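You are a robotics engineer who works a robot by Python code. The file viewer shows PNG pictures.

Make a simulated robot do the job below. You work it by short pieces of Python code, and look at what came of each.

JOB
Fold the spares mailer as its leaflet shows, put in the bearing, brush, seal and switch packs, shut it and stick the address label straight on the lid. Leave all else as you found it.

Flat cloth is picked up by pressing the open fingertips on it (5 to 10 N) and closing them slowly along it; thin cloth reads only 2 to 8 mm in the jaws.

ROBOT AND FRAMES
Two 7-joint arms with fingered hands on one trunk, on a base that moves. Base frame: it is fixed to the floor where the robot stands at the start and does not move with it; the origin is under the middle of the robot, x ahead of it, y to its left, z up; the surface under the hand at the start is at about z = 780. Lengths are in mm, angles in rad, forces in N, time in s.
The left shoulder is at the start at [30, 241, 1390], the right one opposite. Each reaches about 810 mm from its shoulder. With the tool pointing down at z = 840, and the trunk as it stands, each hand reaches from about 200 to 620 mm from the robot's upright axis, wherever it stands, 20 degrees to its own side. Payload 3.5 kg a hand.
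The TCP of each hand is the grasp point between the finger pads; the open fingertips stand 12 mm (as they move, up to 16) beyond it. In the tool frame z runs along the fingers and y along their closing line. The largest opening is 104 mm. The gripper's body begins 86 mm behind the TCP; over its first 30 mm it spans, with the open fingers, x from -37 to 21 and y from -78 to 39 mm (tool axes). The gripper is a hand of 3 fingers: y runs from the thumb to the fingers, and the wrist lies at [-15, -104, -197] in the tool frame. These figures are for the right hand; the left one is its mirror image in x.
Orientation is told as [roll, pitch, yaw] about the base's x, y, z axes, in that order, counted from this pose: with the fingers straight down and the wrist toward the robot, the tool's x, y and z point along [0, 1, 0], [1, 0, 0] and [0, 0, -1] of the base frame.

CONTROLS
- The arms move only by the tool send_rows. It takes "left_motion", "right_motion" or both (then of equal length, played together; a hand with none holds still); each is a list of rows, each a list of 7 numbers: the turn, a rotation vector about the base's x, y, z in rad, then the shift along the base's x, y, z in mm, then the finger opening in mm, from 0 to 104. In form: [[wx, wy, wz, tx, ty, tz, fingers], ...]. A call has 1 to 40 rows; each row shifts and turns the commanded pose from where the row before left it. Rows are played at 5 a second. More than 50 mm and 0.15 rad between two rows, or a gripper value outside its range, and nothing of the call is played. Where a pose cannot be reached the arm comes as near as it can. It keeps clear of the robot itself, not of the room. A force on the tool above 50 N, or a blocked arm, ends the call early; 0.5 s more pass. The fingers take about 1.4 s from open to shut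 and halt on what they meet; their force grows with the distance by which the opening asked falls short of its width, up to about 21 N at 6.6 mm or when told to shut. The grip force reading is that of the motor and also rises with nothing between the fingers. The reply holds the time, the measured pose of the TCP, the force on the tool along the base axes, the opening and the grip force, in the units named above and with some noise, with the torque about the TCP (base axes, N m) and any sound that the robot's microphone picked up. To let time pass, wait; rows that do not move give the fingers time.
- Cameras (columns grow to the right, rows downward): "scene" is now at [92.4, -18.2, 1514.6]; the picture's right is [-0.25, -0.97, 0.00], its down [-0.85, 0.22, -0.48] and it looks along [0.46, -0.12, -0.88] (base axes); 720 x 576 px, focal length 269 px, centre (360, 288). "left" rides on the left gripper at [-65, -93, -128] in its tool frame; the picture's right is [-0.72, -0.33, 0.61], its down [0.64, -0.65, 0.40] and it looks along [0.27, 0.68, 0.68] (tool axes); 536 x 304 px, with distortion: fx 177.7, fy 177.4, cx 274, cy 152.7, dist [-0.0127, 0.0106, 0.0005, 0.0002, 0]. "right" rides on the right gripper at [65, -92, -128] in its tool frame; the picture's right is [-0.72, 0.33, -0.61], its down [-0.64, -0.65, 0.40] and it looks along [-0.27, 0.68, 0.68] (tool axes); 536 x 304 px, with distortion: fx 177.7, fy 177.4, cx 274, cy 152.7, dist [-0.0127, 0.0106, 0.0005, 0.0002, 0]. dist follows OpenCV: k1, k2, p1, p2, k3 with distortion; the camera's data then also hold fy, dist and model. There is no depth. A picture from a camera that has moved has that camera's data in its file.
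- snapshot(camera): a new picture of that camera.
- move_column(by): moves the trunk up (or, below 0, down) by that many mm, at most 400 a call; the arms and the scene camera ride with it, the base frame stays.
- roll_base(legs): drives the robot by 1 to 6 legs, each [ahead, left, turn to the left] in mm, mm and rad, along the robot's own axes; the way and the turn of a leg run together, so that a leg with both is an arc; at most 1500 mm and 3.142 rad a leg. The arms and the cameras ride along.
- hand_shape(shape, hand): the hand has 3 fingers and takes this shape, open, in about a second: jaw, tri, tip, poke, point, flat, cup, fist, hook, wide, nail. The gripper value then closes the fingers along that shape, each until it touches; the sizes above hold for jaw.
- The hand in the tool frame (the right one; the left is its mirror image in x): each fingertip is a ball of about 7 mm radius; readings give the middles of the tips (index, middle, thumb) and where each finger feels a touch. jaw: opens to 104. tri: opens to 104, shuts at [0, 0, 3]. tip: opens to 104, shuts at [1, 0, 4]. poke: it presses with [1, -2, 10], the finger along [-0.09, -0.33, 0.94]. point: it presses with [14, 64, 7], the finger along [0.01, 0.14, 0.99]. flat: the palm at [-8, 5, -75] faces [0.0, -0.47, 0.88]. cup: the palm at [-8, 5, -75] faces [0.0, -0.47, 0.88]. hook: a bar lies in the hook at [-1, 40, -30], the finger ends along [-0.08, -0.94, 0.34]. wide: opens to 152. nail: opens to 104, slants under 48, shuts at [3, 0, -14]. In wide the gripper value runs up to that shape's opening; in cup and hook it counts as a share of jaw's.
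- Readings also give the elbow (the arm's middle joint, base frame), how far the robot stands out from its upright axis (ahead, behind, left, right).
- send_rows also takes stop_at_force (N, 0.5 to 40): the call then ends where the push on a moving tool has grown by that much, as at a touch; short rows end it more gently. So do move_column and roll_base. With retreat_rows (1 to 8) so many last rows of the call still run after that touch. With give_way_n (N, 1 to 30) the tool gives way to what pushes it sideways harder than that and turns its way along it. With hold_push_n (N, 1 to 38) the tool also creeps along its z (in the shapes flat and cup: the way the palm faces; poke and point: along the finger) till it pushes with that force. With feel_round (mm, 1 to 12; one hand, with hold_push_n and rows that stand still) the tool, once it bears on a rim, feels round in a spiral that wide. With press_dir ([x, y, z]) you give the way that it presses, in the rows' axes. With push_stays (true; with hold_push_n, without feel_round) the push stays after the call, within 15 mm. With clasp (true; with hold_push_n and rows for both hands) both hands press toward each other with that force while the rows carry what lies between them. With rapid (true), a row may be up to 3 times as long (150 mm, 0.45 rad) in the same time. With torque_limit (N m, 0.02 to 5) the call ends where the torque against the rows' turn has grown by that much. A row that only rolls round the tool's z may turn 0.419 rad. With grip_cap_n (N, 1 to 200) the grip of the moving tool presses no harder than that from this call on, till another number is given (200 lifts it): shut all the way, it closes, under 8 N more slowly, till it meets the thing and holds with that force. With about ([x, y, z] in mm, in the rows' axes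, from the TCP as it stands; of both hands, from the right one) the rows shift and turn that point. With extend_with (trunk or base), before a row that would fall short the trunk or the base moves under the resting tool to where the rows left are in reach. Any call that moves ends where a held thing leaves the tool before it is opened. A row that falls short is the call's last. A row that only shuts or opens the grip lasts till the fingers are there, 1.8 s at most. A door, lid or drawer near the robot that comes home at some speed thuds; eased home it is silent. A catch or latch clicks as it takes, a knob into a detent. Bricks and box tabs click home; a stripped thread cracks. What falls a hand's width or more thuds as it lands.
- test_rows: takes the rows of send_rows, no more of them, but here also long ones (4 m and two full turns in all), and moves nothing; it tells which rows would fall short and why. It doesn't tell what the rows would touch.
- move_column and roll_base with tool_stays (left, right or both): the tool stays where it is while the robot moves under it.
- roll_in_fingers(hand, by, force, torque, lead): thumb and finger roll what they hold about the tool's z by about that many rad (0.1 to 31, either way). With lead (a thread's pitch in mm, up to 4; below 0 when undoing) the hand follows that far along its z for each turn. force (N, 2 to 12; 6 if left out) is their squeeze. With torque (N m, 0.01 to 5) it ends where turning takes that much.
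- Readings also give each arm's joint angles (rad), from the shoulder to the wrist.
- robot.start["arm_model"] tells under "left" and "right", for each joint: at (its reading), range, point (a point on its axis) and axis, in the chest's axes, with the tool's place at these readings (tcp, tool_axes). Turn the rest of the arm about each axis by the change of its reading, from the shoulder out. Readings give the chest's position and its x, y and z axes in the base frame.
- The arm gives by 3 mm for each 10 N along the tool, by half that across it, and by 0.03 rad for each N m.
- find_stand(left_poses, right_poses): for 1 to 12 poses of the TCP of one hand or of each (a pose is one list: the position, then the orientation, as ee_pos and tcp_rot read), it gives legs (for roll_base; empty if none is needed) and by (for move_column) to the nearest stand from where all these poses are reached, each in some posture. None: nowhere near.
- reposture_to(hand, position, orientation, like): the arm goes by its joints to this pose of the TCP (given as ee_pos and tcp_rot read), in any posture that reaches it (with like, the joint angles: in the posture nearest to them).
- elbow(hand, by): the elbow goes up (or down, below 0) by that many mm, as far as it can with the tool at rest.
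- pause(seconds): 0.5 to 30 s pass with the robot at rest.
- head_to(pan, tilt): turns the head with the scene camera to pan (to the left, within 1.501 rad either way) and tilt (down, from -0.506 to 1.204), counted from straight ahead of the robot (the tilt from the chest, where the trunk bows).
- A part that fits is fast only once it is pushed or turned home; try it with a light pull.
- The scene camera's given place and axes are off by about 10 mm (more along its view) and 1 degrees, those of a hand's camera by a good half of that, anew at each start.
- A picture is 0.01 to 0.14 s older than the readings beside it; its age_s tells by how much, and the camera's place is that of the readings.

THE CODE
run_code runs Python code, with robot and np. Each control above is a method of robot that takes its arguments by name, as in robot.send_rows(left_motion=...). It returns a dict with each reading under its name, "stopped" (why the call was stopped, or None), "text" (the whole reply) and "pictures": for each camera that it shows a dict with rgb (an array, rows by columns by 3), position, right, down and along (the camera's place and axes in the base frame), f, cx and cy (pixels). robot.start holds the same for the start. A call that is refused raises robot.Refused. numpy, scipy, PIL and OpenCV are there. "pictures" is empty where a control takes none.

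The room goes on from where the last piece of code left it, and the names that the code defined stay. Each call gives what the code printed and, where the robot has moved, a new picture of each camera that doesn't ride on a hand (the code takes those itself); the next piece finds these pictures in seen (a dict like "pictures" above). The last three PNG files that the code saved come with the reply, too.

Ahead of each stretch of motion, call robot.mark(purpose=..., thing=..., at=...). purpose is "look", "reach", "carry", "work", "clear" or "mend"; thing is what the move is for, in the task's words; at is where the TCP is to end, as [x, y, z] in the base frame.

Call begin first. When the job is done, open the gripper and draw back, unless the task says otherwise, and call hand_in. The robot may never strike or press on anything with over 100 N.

Request:
begin()

```text
The code runs in /workdir/runs/start0.
time: 0.0
left_ee_pos: [346.9, -8.5, 1021.5]
left_tcp_rot: [-0.001, 0.001, -0.001]
left_wrist_force: [0.4, -0.6, 0.0]
left_torque: [-0.03, -0.02, 0.0]
left_width: 103.5
left_grip_force: 0.1
left_shape: jaw
left_fingertips: [[-6.3, 58.2, 2.1], [10.4, 58.2, 4.1], [1.0, -59.2, 1.6]]
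left_joint angles: [0.154, -0.051, -0.867, 2.016, -0.421, -1.684, 0.735]
left_elbow: [85.0, 203.7, 1095.2]
right_ee_pos: [308.3, -350.8, 1021.3]
right_tcp_rot: [-0.001, 0.0, 0.002]
right_wrist_force: [0.1, -0.2, -0.2]
right_torque: [-0.01, 0.01, -0.04]
right_width: 103.6
right_grip_force: 0.0
right_shape: jaw
right_fingertips: [[5.4, 58.6, 2.7], [-11.7, 59.4, 4.0], [0.1, -58.3, 2.0]]
right_joint angles: [-0.548, 0.817, 0.202, 2.354, 0.508, -1.103, 0.485]
right_elbow: [-55.6, -464.1, 1204.7]
trunk travel left (down, up): [-484.0, 270.0]
robot x, y, heading: [0.1, -4.5, 0.001]
stands out: [423.0, 240.0, 303.0, 541.0]
chest position: [8.8, -0.2, 1389.9]
chest axes: [[0.9996, 0.0, -0.0272], [0.0, 1.0, 0.0], [0.0272, 0.0, 0.9996]]
head pan, tilt: [-0.255, 1.073]
at 0 s; pictures: scene
```

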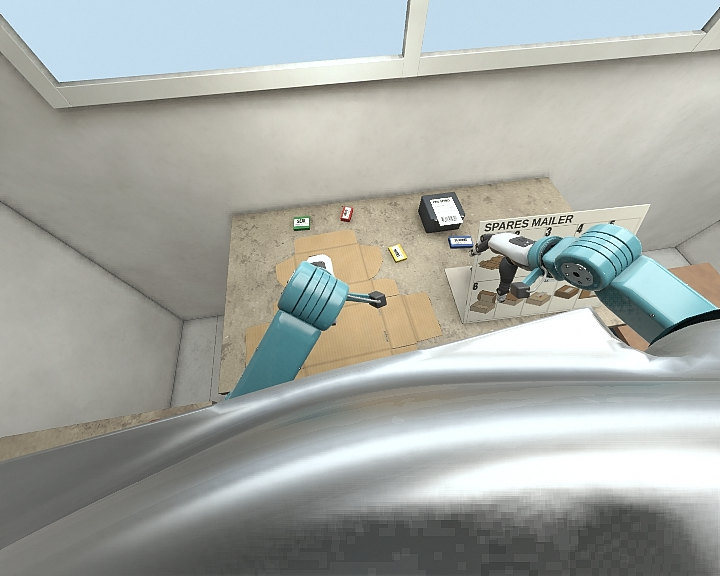

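```python
from PIL import Image
import cv2, json
print(robot.start.keys())
print(robot.start['arm_model'])
def save(p,name,scale=2,crop=None):
    im=p['rgb'] if isinstance(p,dict) else p
    if crop: im=im[crop[1]:crop[3],crop[0]:crop[2]]
    im=cv2.resize(im,None,fx=scale,fy=scale,interpolation=cv2.INTER_CUBIC)
    Image.fromarray(im).save(name)
S=robot.snapshot(camera='scene')['pictures']['scene']
L=robot.snapshot(camera='left')['pictures']['left']
R=robot.snapshot(camera='right')['pictures']['right']
for p in (S,L,R): print({k:v for k,v in p.items() if k!='rgb'})
save(S,'s.png',3,(200,160,680,420));save(L,'l.png',2.5);save(R,'r.png',2.5)
```

```text
dict_keys(['stopped', 'text', 'time', 'left_ee_pos', 'left_tcp_rot', 'left_wrist_force', 'left_torque', 'left_width', 'left_grip_force', 'left_shape', 'left_fingertips', 'left_joint angles', 'left_elbow', 'right_ee_pos', 'right_tcp_rot', 'right_wrist_force', 'right_torque', 'right_width', 'right_grip_force', 'right_shape', 'right_fingertips', 'right_joint angles', 'right_elbow', 'trunk travel left (down, up)', 'robot x, y, heading', 'stands out', 'chest position', 'chest axes', 'head pan, tilt', 'pictures', 'arm_model'])
{'left': {'at': [0.15394, -0.05009, -0.86743, 2.01586, -0.42132, -1.68477, 0.73478], 'range': [[-1.15192, 2.96706], [-0.40143, 2.56563], [-2.56563, 2.56563], [0.03491, 2.51327], [-2.86234, 2.86234], [-2.00713, 2.00713], [-3.00197, 3.00197]], 'point': [[20.0, 173.5, 0.0], [20.0, 240.5, 0.0], [33.9, 236.0, -89.3], [84.4, 203.5, -293.7], [141.3, 133.5, -268.8], [237.0, 7.4, -164.9], [271.2, 7.4, -208.0]], 'axis': [[0.0, -1.0, 0.0], [0.9882, 0.0, 0.1534], [-0.1532, 0.05, 0.9869], [-0.7586, -0.6459, -0.085], [-0.5056, 0.666, -0.5484], [-0.5243, -0.742, -0.4178], [-0.6232, 0.0, 0.7821]], 'slides': [False, False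, False, False, False, False, False], 'tcp': [346.7, -7.7, -359.3], 'tool_axes': [[0.0, 1.0, 0.0], [0.9996, 0.0, 0.0271], [0.0271, 0.0, -0.9996]]}, 'right': {'at': [-0.54821, 0.81699, 0.20298, 2.35427, 0.50824, -1.10322, 0.48468], 'range': [[-1.15192, 2.96706], [-0.40143, 2.56563], [-2.56563, 2.56563], [0.03491, 2.51327], [-2.86234, 2.86234], [-2.00713, 2.00713], [-3.00197, 3.00197]], 'point': [[20.0, -173.5, 0.0], [20.0, -240.5, 0.0], [-12.3, -306.5, -52.9], [-61.4, -464.4, -187.2], [29.9, -444.9, -194.5], [199.9, -366.0, -168.1], [234.2, -366.0, -211.1]], 'axis': [[0.0, -1.0, 0.0], [-0.8534, 0.0, 0.5212], [-0.3567, -0.7291, -0.5841], [0.2001, -0.6704, 0.7146], [0.8982, 0.4168, 0.1395], [0.3652, -0.8844, 0.2907], [0.6231, 0.0003, -0.7821]], 'slides': [False, False, False, False, False, False, False], 'tcp': [309.6, -350.9, -362.5], 'tool_axes': [[-0.0009, 1.0, -0.0004], [0.9996, 0.0009, 0.0269], [0.0269, -0.0003, -0.9996]]}}
{'position': array([  92.4,  -18.2, 1514.6]), 'right': array([-0.2522, -0.9677,  0.    ]), 'down': array([-0.8503,  0.2216, -0.4774]), 'along': array([ 0.462 , -0.1204, -0.8787]), 'f': 269.3, 'cx': 360.0, 'cy': 288.0, 'age_s': 0.035}
{'position': array([ 254.8,  -71.7, 1149.4]), 'right': array([-0.3265, -0.719 , -0.6135]), 'down': array([-0.6529,  0.641 , -0.4037]), 'along': array([ 0.6835,  0.2687, -0.6786]), 'f': 177.7, 'cx': 274.0, 'cy': 152.7, 'fy': 177.4, 'dist': array([-0.0127,  0.0106,  0.0005,  0.0002,  0.    ]), 'model': 'radial', 'age_s': 0.037}
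{'position': array([ 216.5, -286.1, 1147.3]), 'right': array([ 0.3274, -0.7182,  0.614 ]), 'down': array([-0.6519, -0.6421, -0.4035]), 'along': array([ 0.6841, -0.2682, -0.6783]), 'f': 177.7, 'cx': 274.0, 'cy': 152.7, 'fy': 177.4, 'dist': array([-0.0127,  0.0106,  0.0005,  0.0002,  0.    ]), 'model': 'radial', 'age_s': 0.047}
at 0 s; pictures: s.png, l.png, r.png
```

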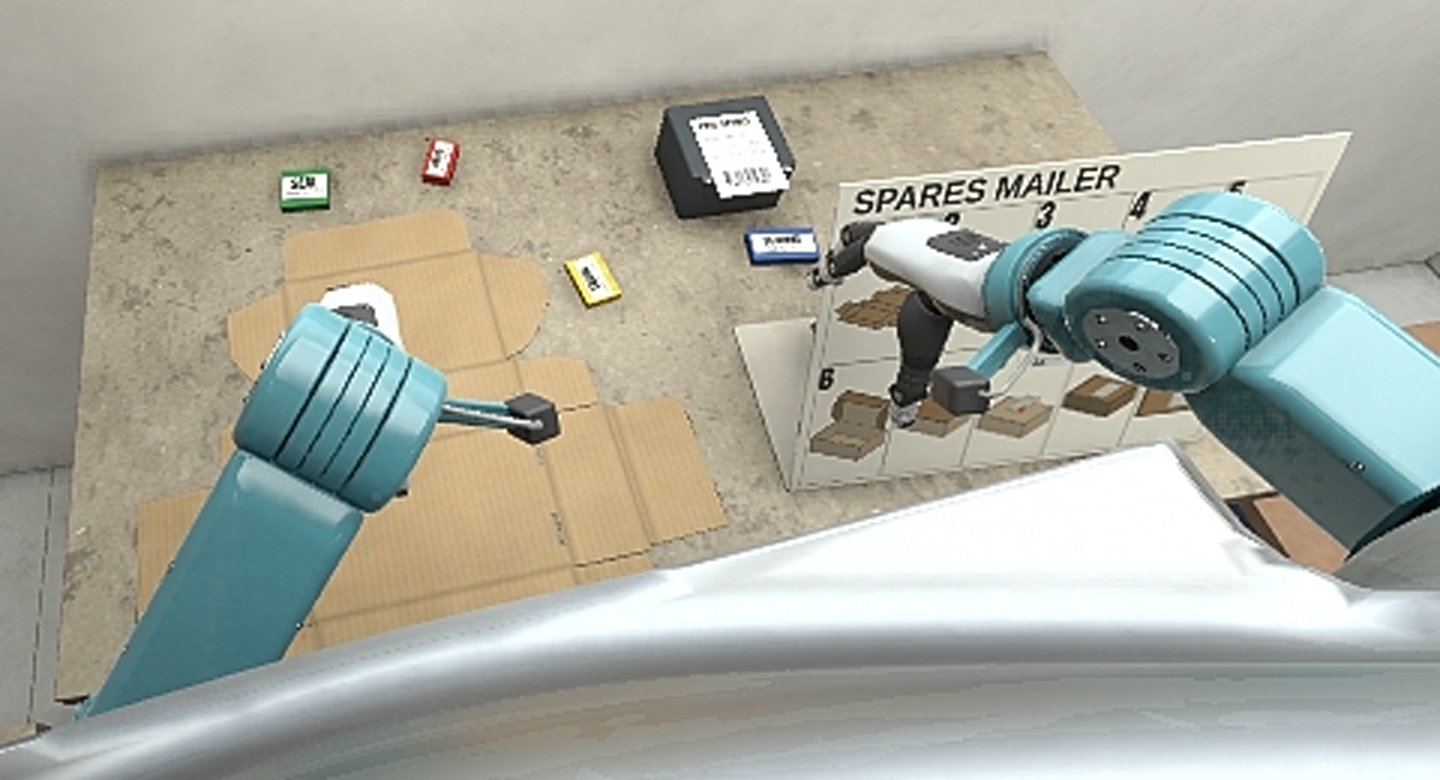

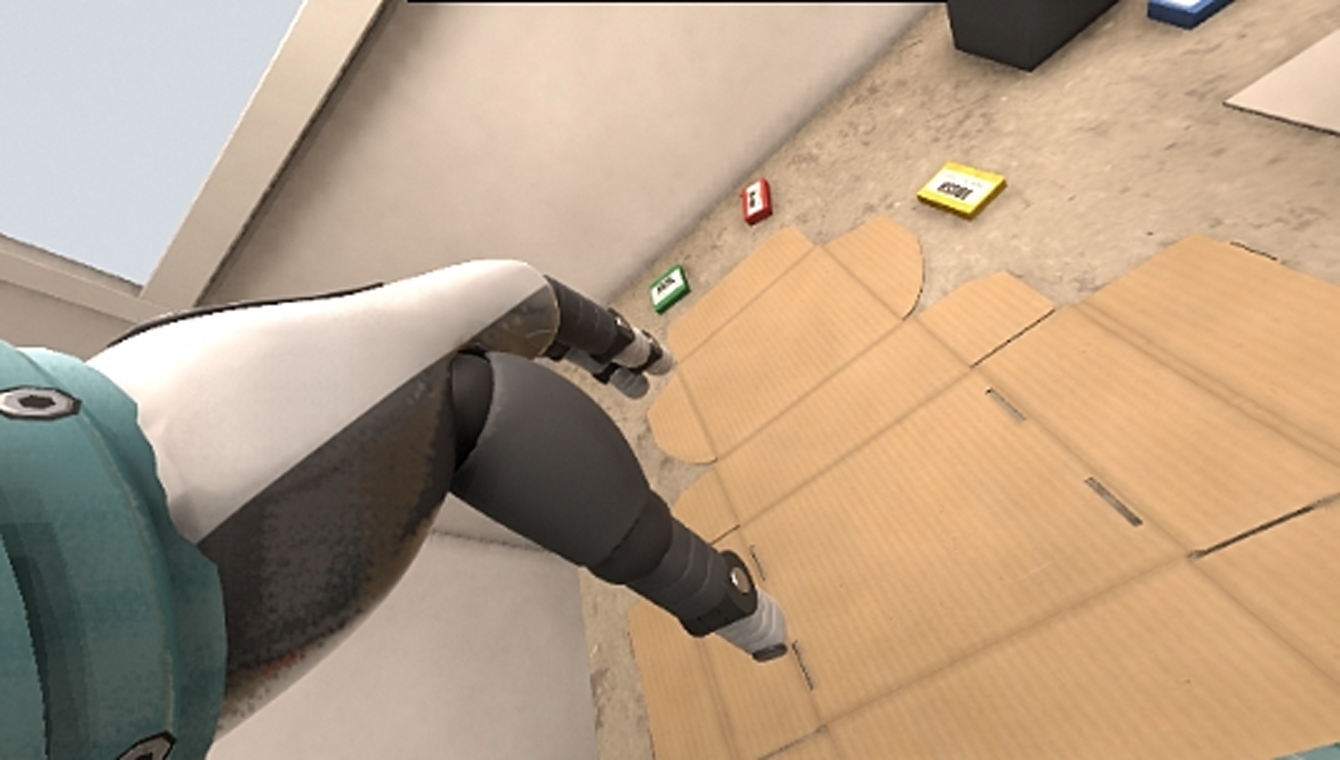

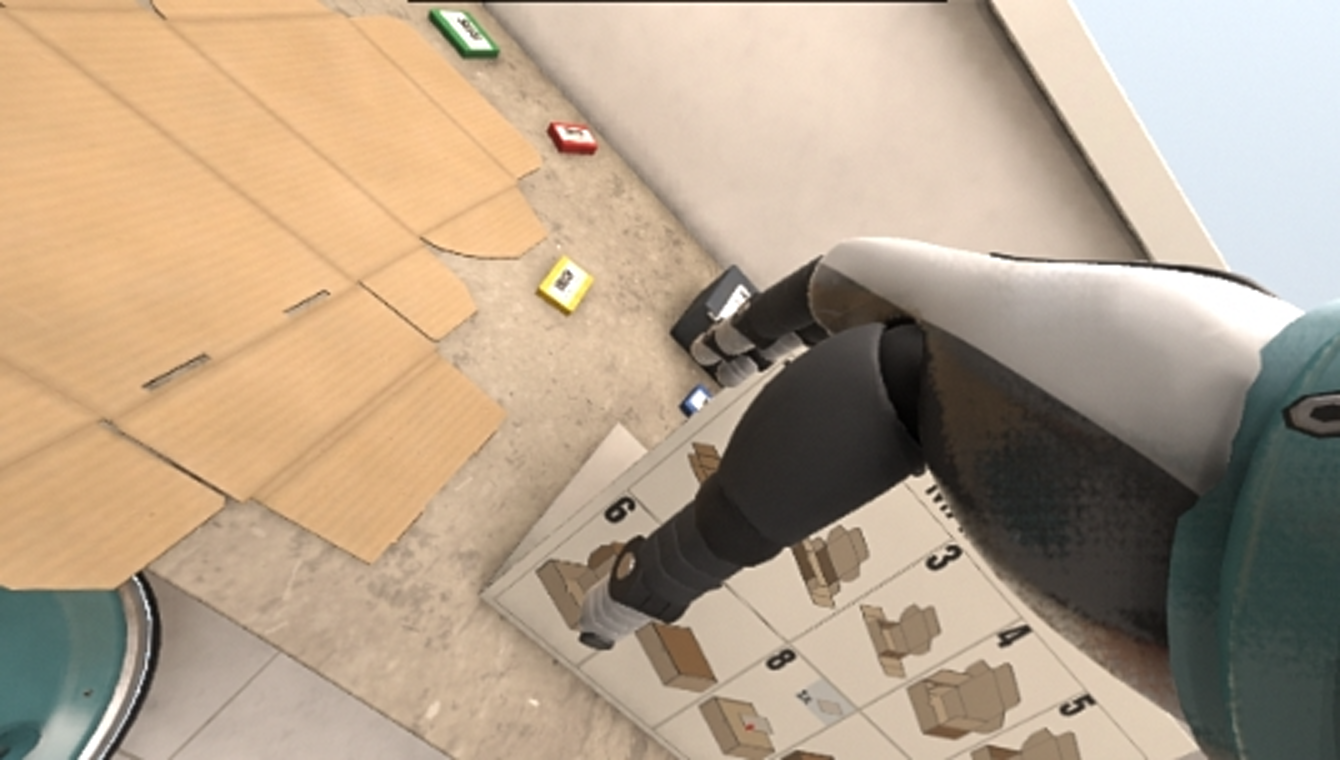

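```python
def proj(p,P):
    P=np.asarray(P,float); d=P-p['position']
    z=d@p['along']; x=(d@p['right'])/z; y=(d@p['down'])/z
    if 'dist' in p:
        k1,k2,p1,p2,k3=p['dist']; r2=x*x+y*y
        f=1+k1*r2+k2*r2*r2+k3*r2**3
        x,y=x*f+2*p1*x*y+p2*(r2+2*x*x), y*f+p1*(r2+2*y*y)+2*p2*x*y
    u=p['cx']+p['f']*x; v=p['cy']+p.get('fy',p['f'])*y
    u=np.where(z>1,u,-1e4)
    return np.stack([u,v],-1)
def ray(p,u,v):
    x=(u-p['cx'])/p['f']; y=(v-p['cy'])/p.get('fy',p['f'])
    if 'dist' in p:
        k1,k2,p1,p2,k3=p['dist']; x0,y0=x,y
        for i in range(20):
            r2=x*x+y*y; f=1+k1*r2+k2*r2*r2
            x=(x0-(2*p1*x*y+p2*(r2+2*x*x)))/f; y=(y0-(p1*(r2+2*y*y)+2*p2*x*y))/f
    d=p['along']+x*p['right']+y*p['down']
    return d/np.linalg.norm(d)
def onz(p,u,v,z=780):
    d=ray(p,u,v); t=(z-p['position'][2])/d[2]
    return p['position']+t*d
def tri(obs):
    A=np.zeros((3,3));b=np.zeros(3)
    for p,u,v in obs:
        d=ray(p,u,v);M=np.eye(3)-np.outer(d,d);A+=M;b+=M@p['position']
    X=np.linalg.solve(A,b)
    return X,[np.round(np.linalg.norm(np.cross(X-p['position'],ray(p,u,v))),1) for p,u,v in obs]
def ortho(p,z=780,xr=(100,800),yr=(-450,450),s=1.5,grid=50,name=None):
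    H=int((xr[1]-xr[0])*s);W=int((yr[1]-yr[0])*s)
    X=xr[1]-(np.arange(H)+.5)/s; Y=yr[1]-(np.arange(W)+.5)/s
    P=np.stack(np.broadcast_arrays(X[:,None],Y[None,:],z),-1).astype(float)
    uv=proj(p,P).astype(np.float32)
    im=cv2.remap(p['rgb'],uv[...,0]-.5,uv[...,1]-.5,cv2.INTER_CUBIC)
    if grid:
        ov=im.copy()
        for x in range(int(np.ceil(xr[0]/grid))*grid,xr[1]+1,grid):
            r=int((xr[1]-x)*s);cv2.line(ov,(0,r),(W,r),(0,255,255),1)
        for y in range(int(np.ceil(yr[0]/grid))*grid,yr[1]+1,grid):
            c=int((yr[1]-y)*s);cv2.line(ov,(c,0),(c,H),(0,255,255),1)
        im=cv2.addWeighted(im,.75,ov,.25,0)
        for x in range(int(np.ceil(xr[0]/grid))*grid,xr[1]+1,grid):
            r=int((xr[1]-x)*s);cv2.putText(im,str(x),(2,r-2),0,.45,(255,0,0),1)
        for y in range(int(np.ceil(yr[0]/grid))*grid,yr[1]+1,grid):
            c=int((yr[1]-y)*s);cv2.putText(im,str(y),(c+2,12),0,.45,(255,0,0),1)
    if name: Image.fromarray(im).save(name)
    return im
ortho(S,name='s.png');ortho(L,name='l.png');ortho(R,name='r.png')
S0,L0,R0=S,L,R
```

```text
at 0 s; pictures: s.png, l.png, r.png
```

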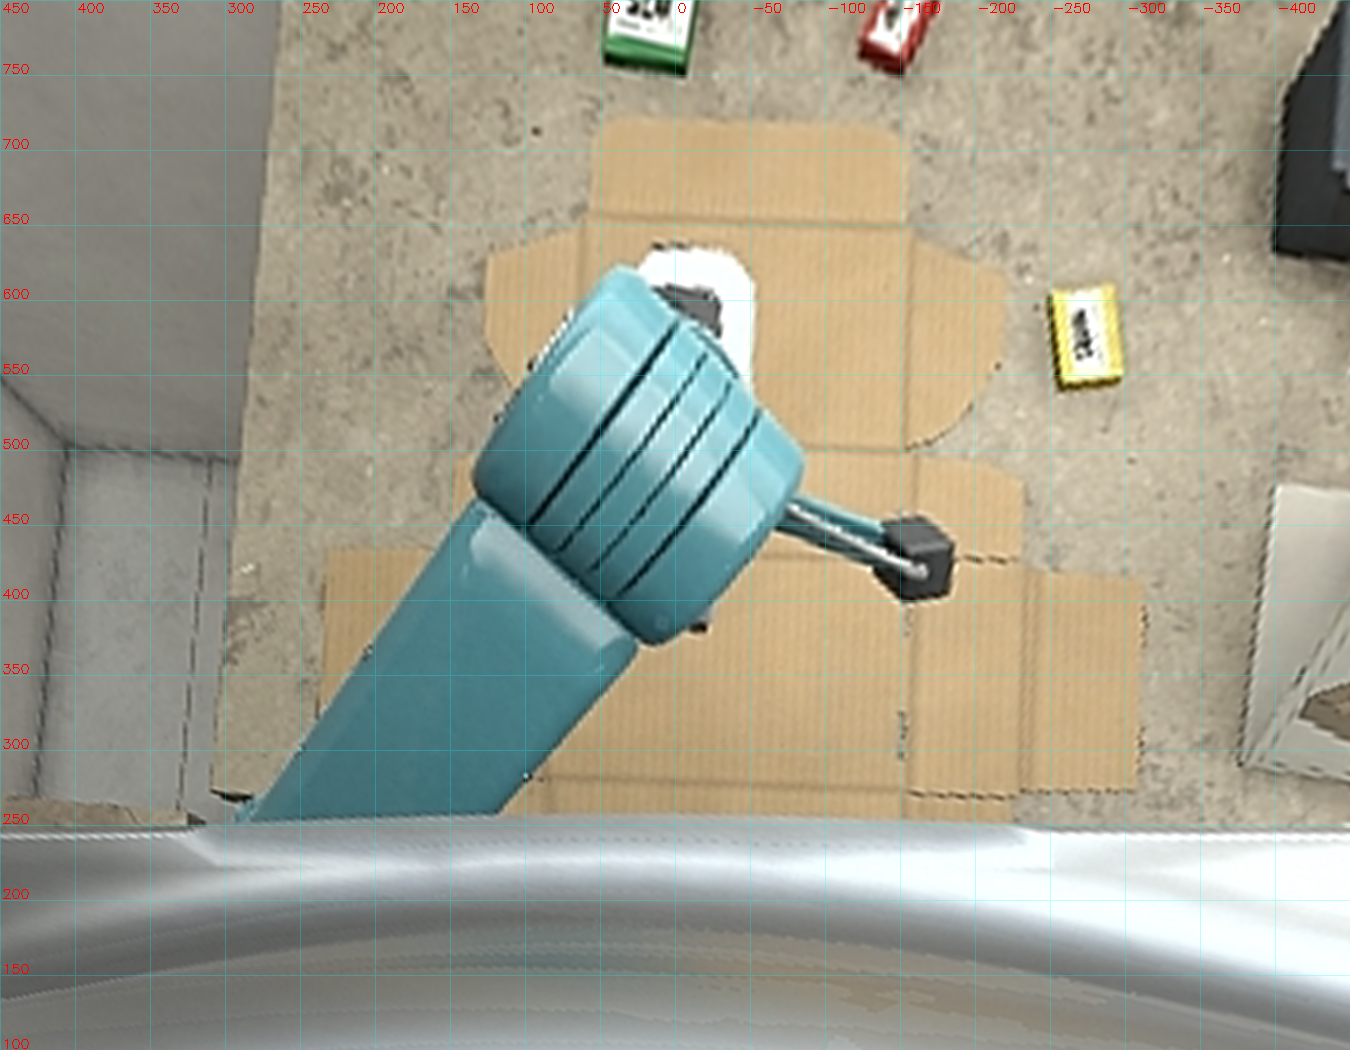

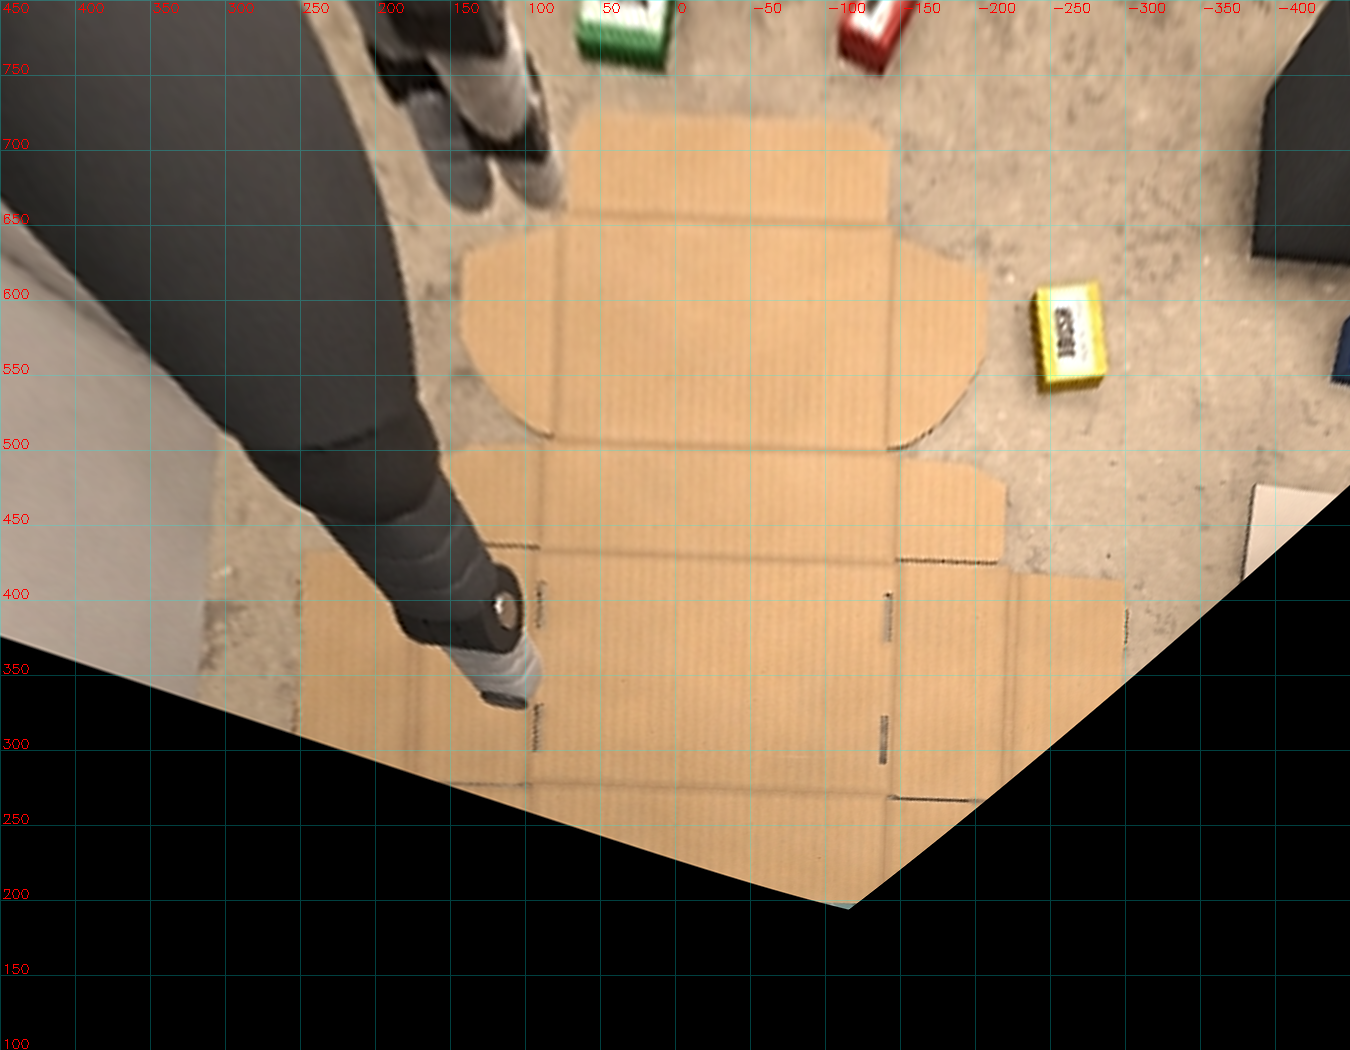

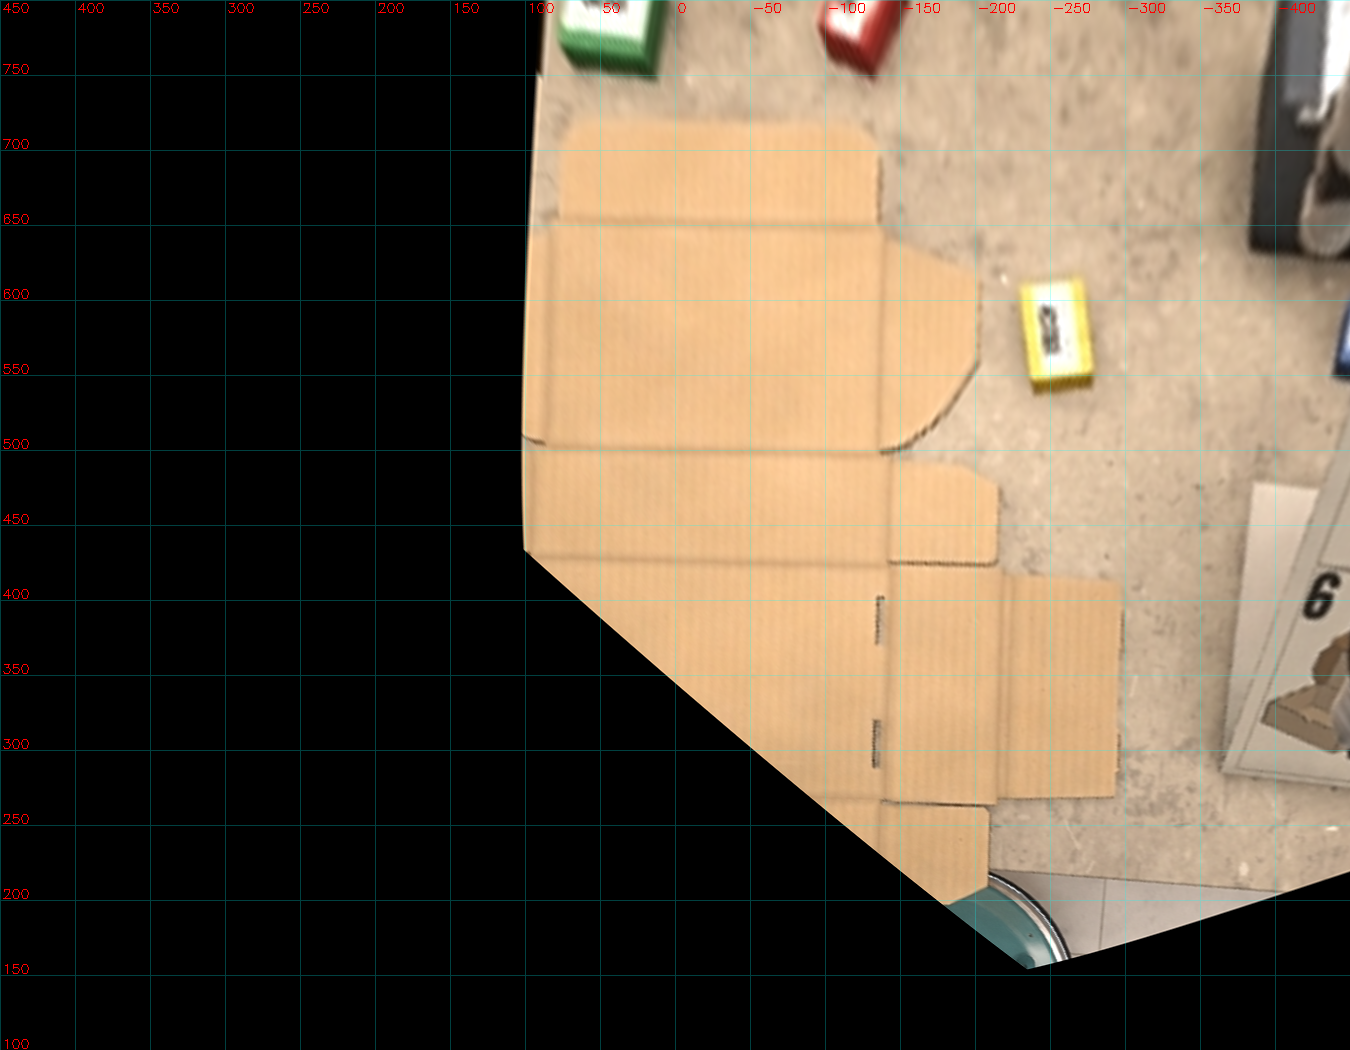

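```python
def avg(cam,n=8):
    ps=[robot.snapshot(camera=cam)['pictures'][cam] for i in range(n)]
    p=dict(ps[-1]); p['rgb']=np.mean([q['rgb'].astype(float) for q in ps],0).round().astype(np.uint8)
    for k in ('position','right','down','along'): p[k]=np.mean([q[k] for q in ps],0)
    return p
S0=avg('scene');L0=avg('left');R0=avg('right')
save(S0,'s.png',7,(455,195,660,330))
im=R0['rgb'][150:304,180:480]
im=cv2.resize(im,None,fx=5,fy=5,interpolation=cv2.INTER_CUBIC)
Image.fromarray(im).rotate(125,expand=True,resample=Image.BICUBIC).save('r.png')
```

```text
at 0 s; pictures: s.png, r.png
```

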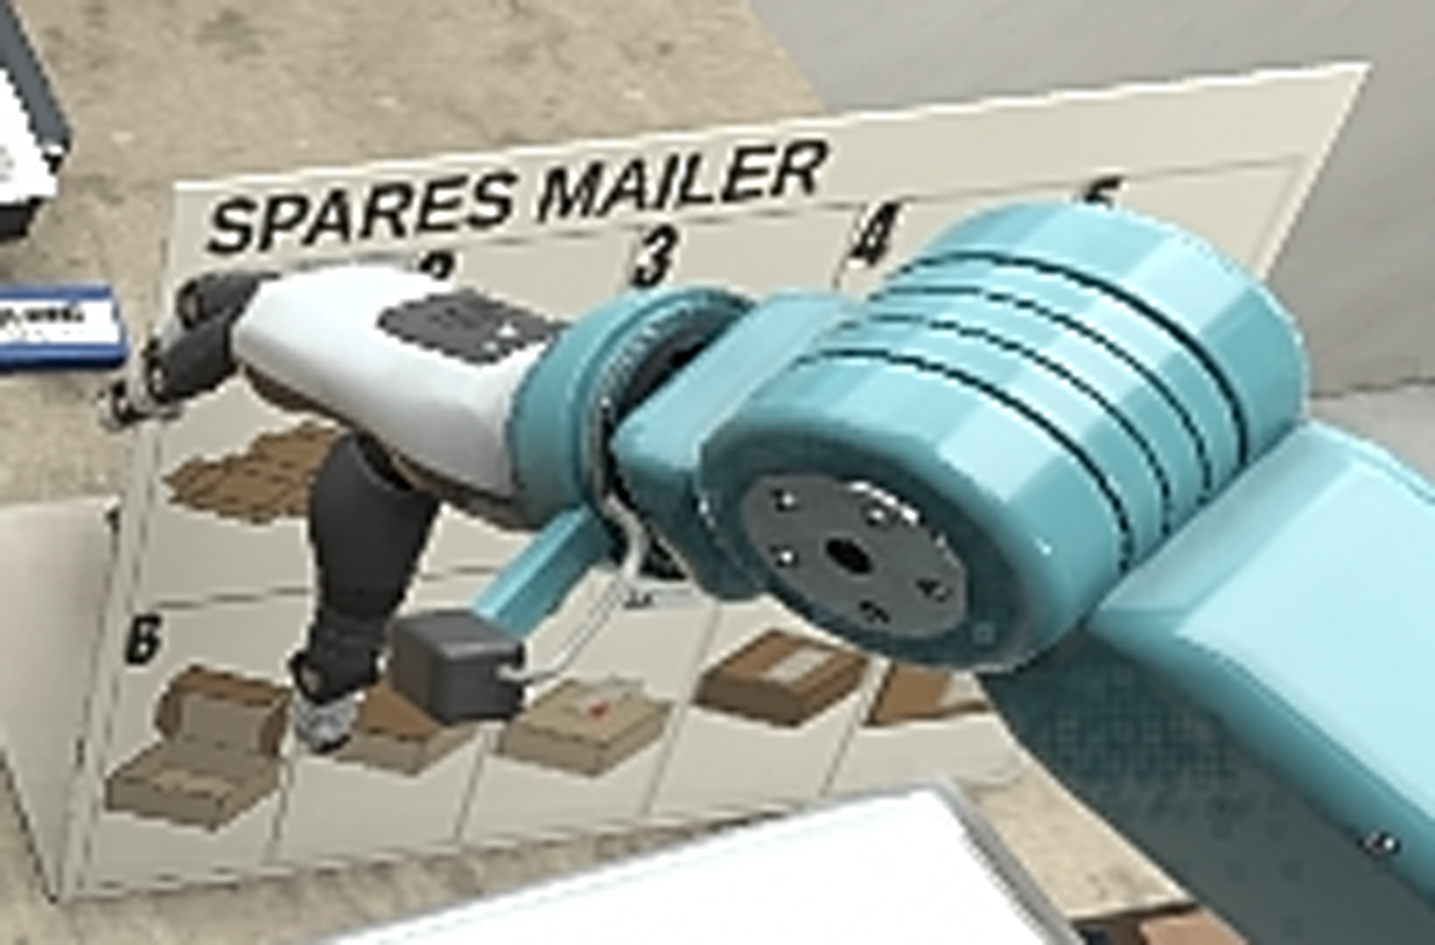

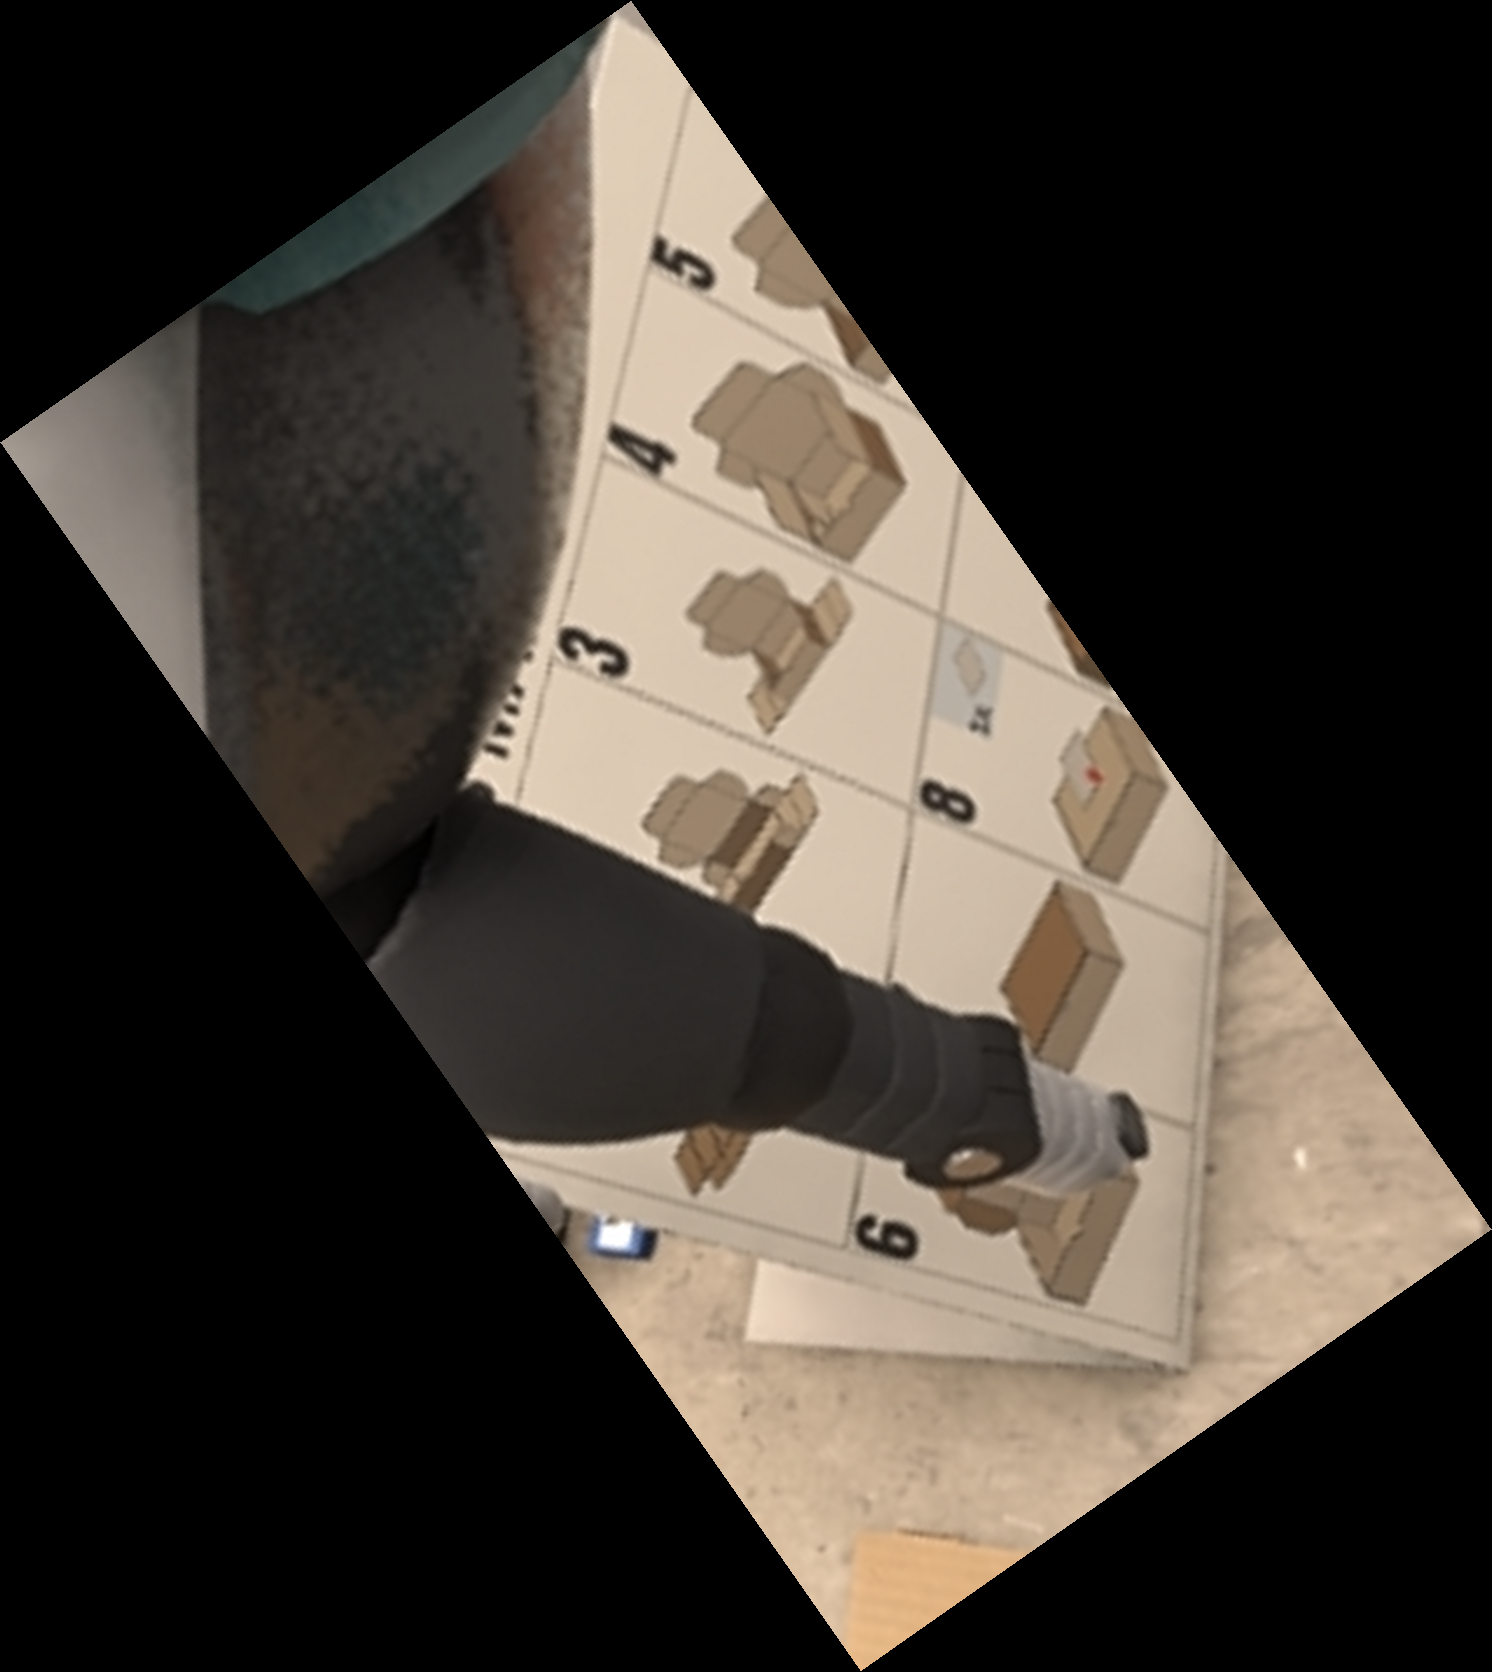

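```python
from scipy.optimize import least_squares
bl=onz(S0,455+62/7,195+900/7,782); print(bl)
b2=onz(S0,455+815/7,195+815/7,782); print(b2)
e=(b2-bl)/np.linalg.norm(b2-bl); n=np.array([-e[1],e[0],0])
def f(q):
    up=np.cos(q[0])*np.array([0,0,1])+np.sin(q[0])*n
    return np.r_[proj(S0,bl+up*q[1])-[455+175/7,195+185/7],proj(S0,bl+up*q[1]+e*q[2])-[455+1368/7,195+63/7]]
r=least_squares(f,[.3,250,400]);print(r.x,r.fun,e,n)
up=np.cos(r.x[0])*np.array([0,0,1])+np.sin(r.x[0])*n
print('top',bl+up*r.x[1],bl+up*r.x[1]+e*r.x[2])
def plane(p,o,ex,ey,w,h,s=3,name=None):
    a=(np.arange(int(w*s))+.5)/s;b=h-(np.arange(int(h*s))+.5)/s
    P=o+a[None,:,None]*ex+b[:,None,None]*ey
    uv=proj(p,P).astype(np.float32)
    im=cv2.remap(p['rgb'],uv[...,0]-.5,uv[...,1]-.5,cv2.INTER_CUBIC)
    if name: Image.fromarray(im).save(name)
    return im
LF=(bl-e*10-up*10,e,up,r.x[2]+30,r.x[1]+20)
plane(S0,*LF,name='s.png');plane(R0,*LF,name='r.png')
```

```text
[ 288.76115853 -379.40387394  782.        ]
[ 243.67727765 -703.53835438  782.        ]
[  0.56557612 299.7783788  428.82105141] [-0.08307199 -0.90995343  0.08620757  0.94429984] [-0.13776384 -0.99046511  0.        ] [ 0.99046511 -0.13776384  0.        ]
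top [ 447.88128444 -401.5359001  1035.09688924] [ 388.80524958 -826.26818783 1035.09688924]
at 0 s; pictures: s.png, r.png
```

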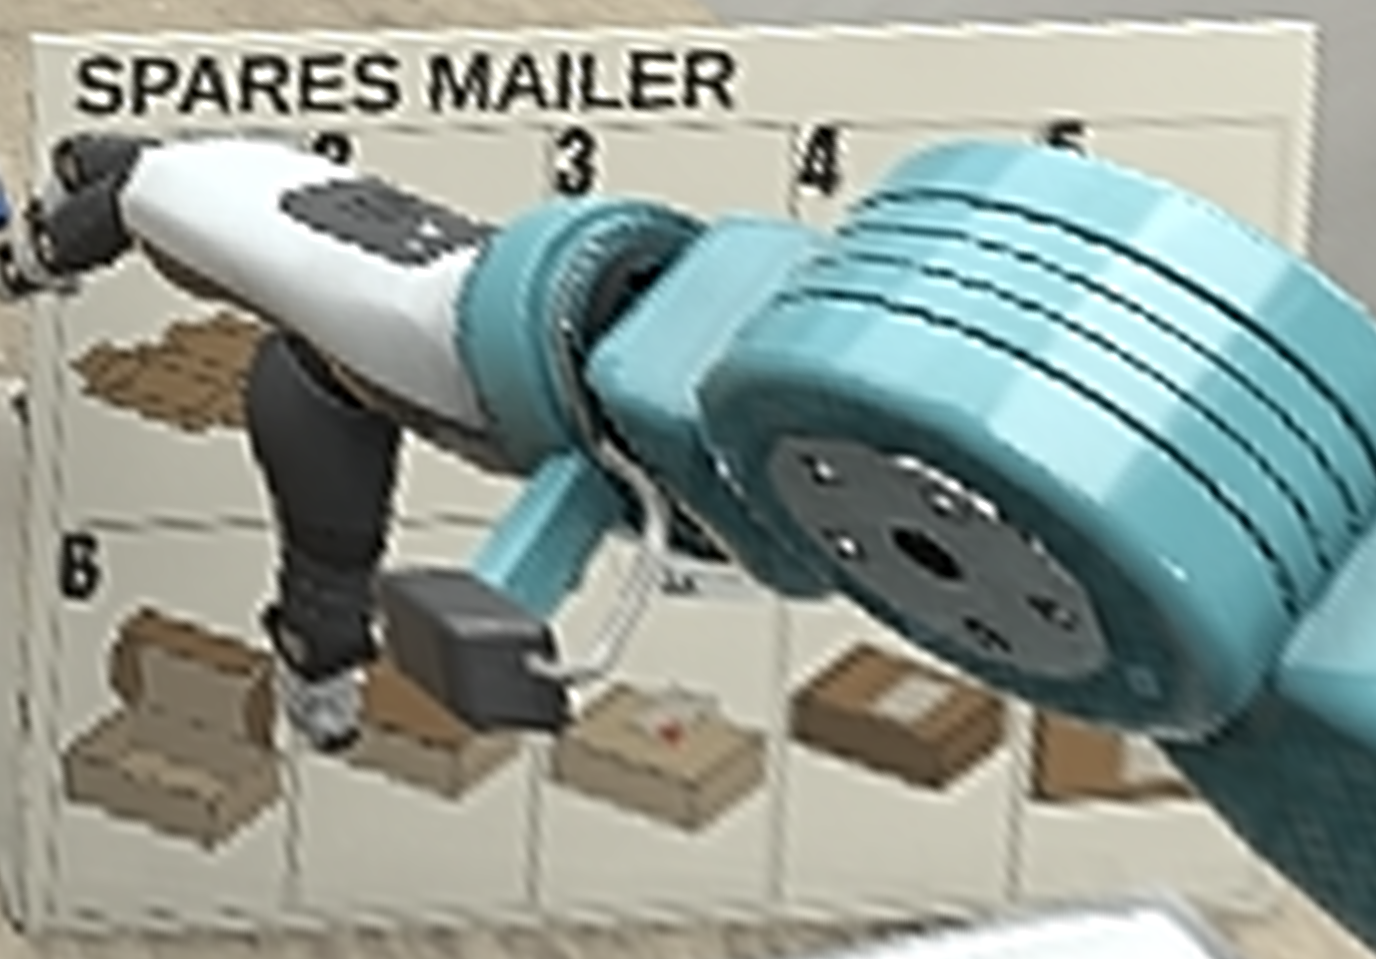

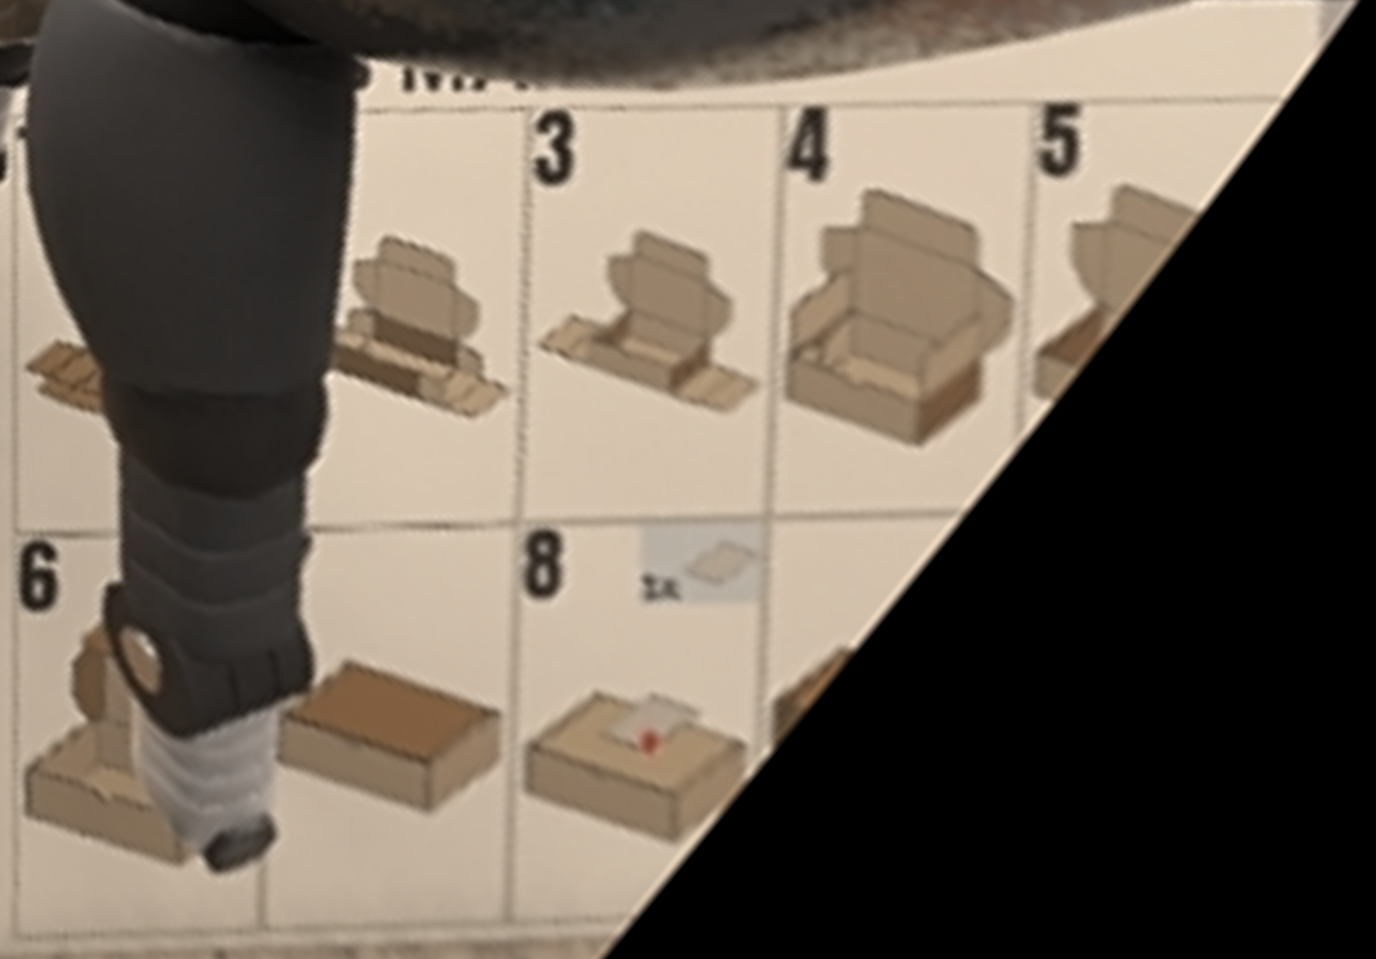

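```python
import time
def enh(im,g=2.5):
    f=im.astype(float); m=cv2.GaussianBlur(f,(0,0),25)
    return np.clip(m+(f-m)*g,0,255).astype(np.uint8)
L1=dict(L0);L1['rgb']=enh(L0['rgb'],1.8);R1=dict(R0);R1['rgb']=enh(R0['rgb'],1.8)
ortho(L1,783,(180,520),(-310,270),2.5,20,'l.png');ortho(R1,783,(180,520),(-310,110),3,20,'r.png')
save(S0,'s.png',10,(385,180,490,270))
```

```text
at 0 s; pictures: l.png, r.png, s.png
```

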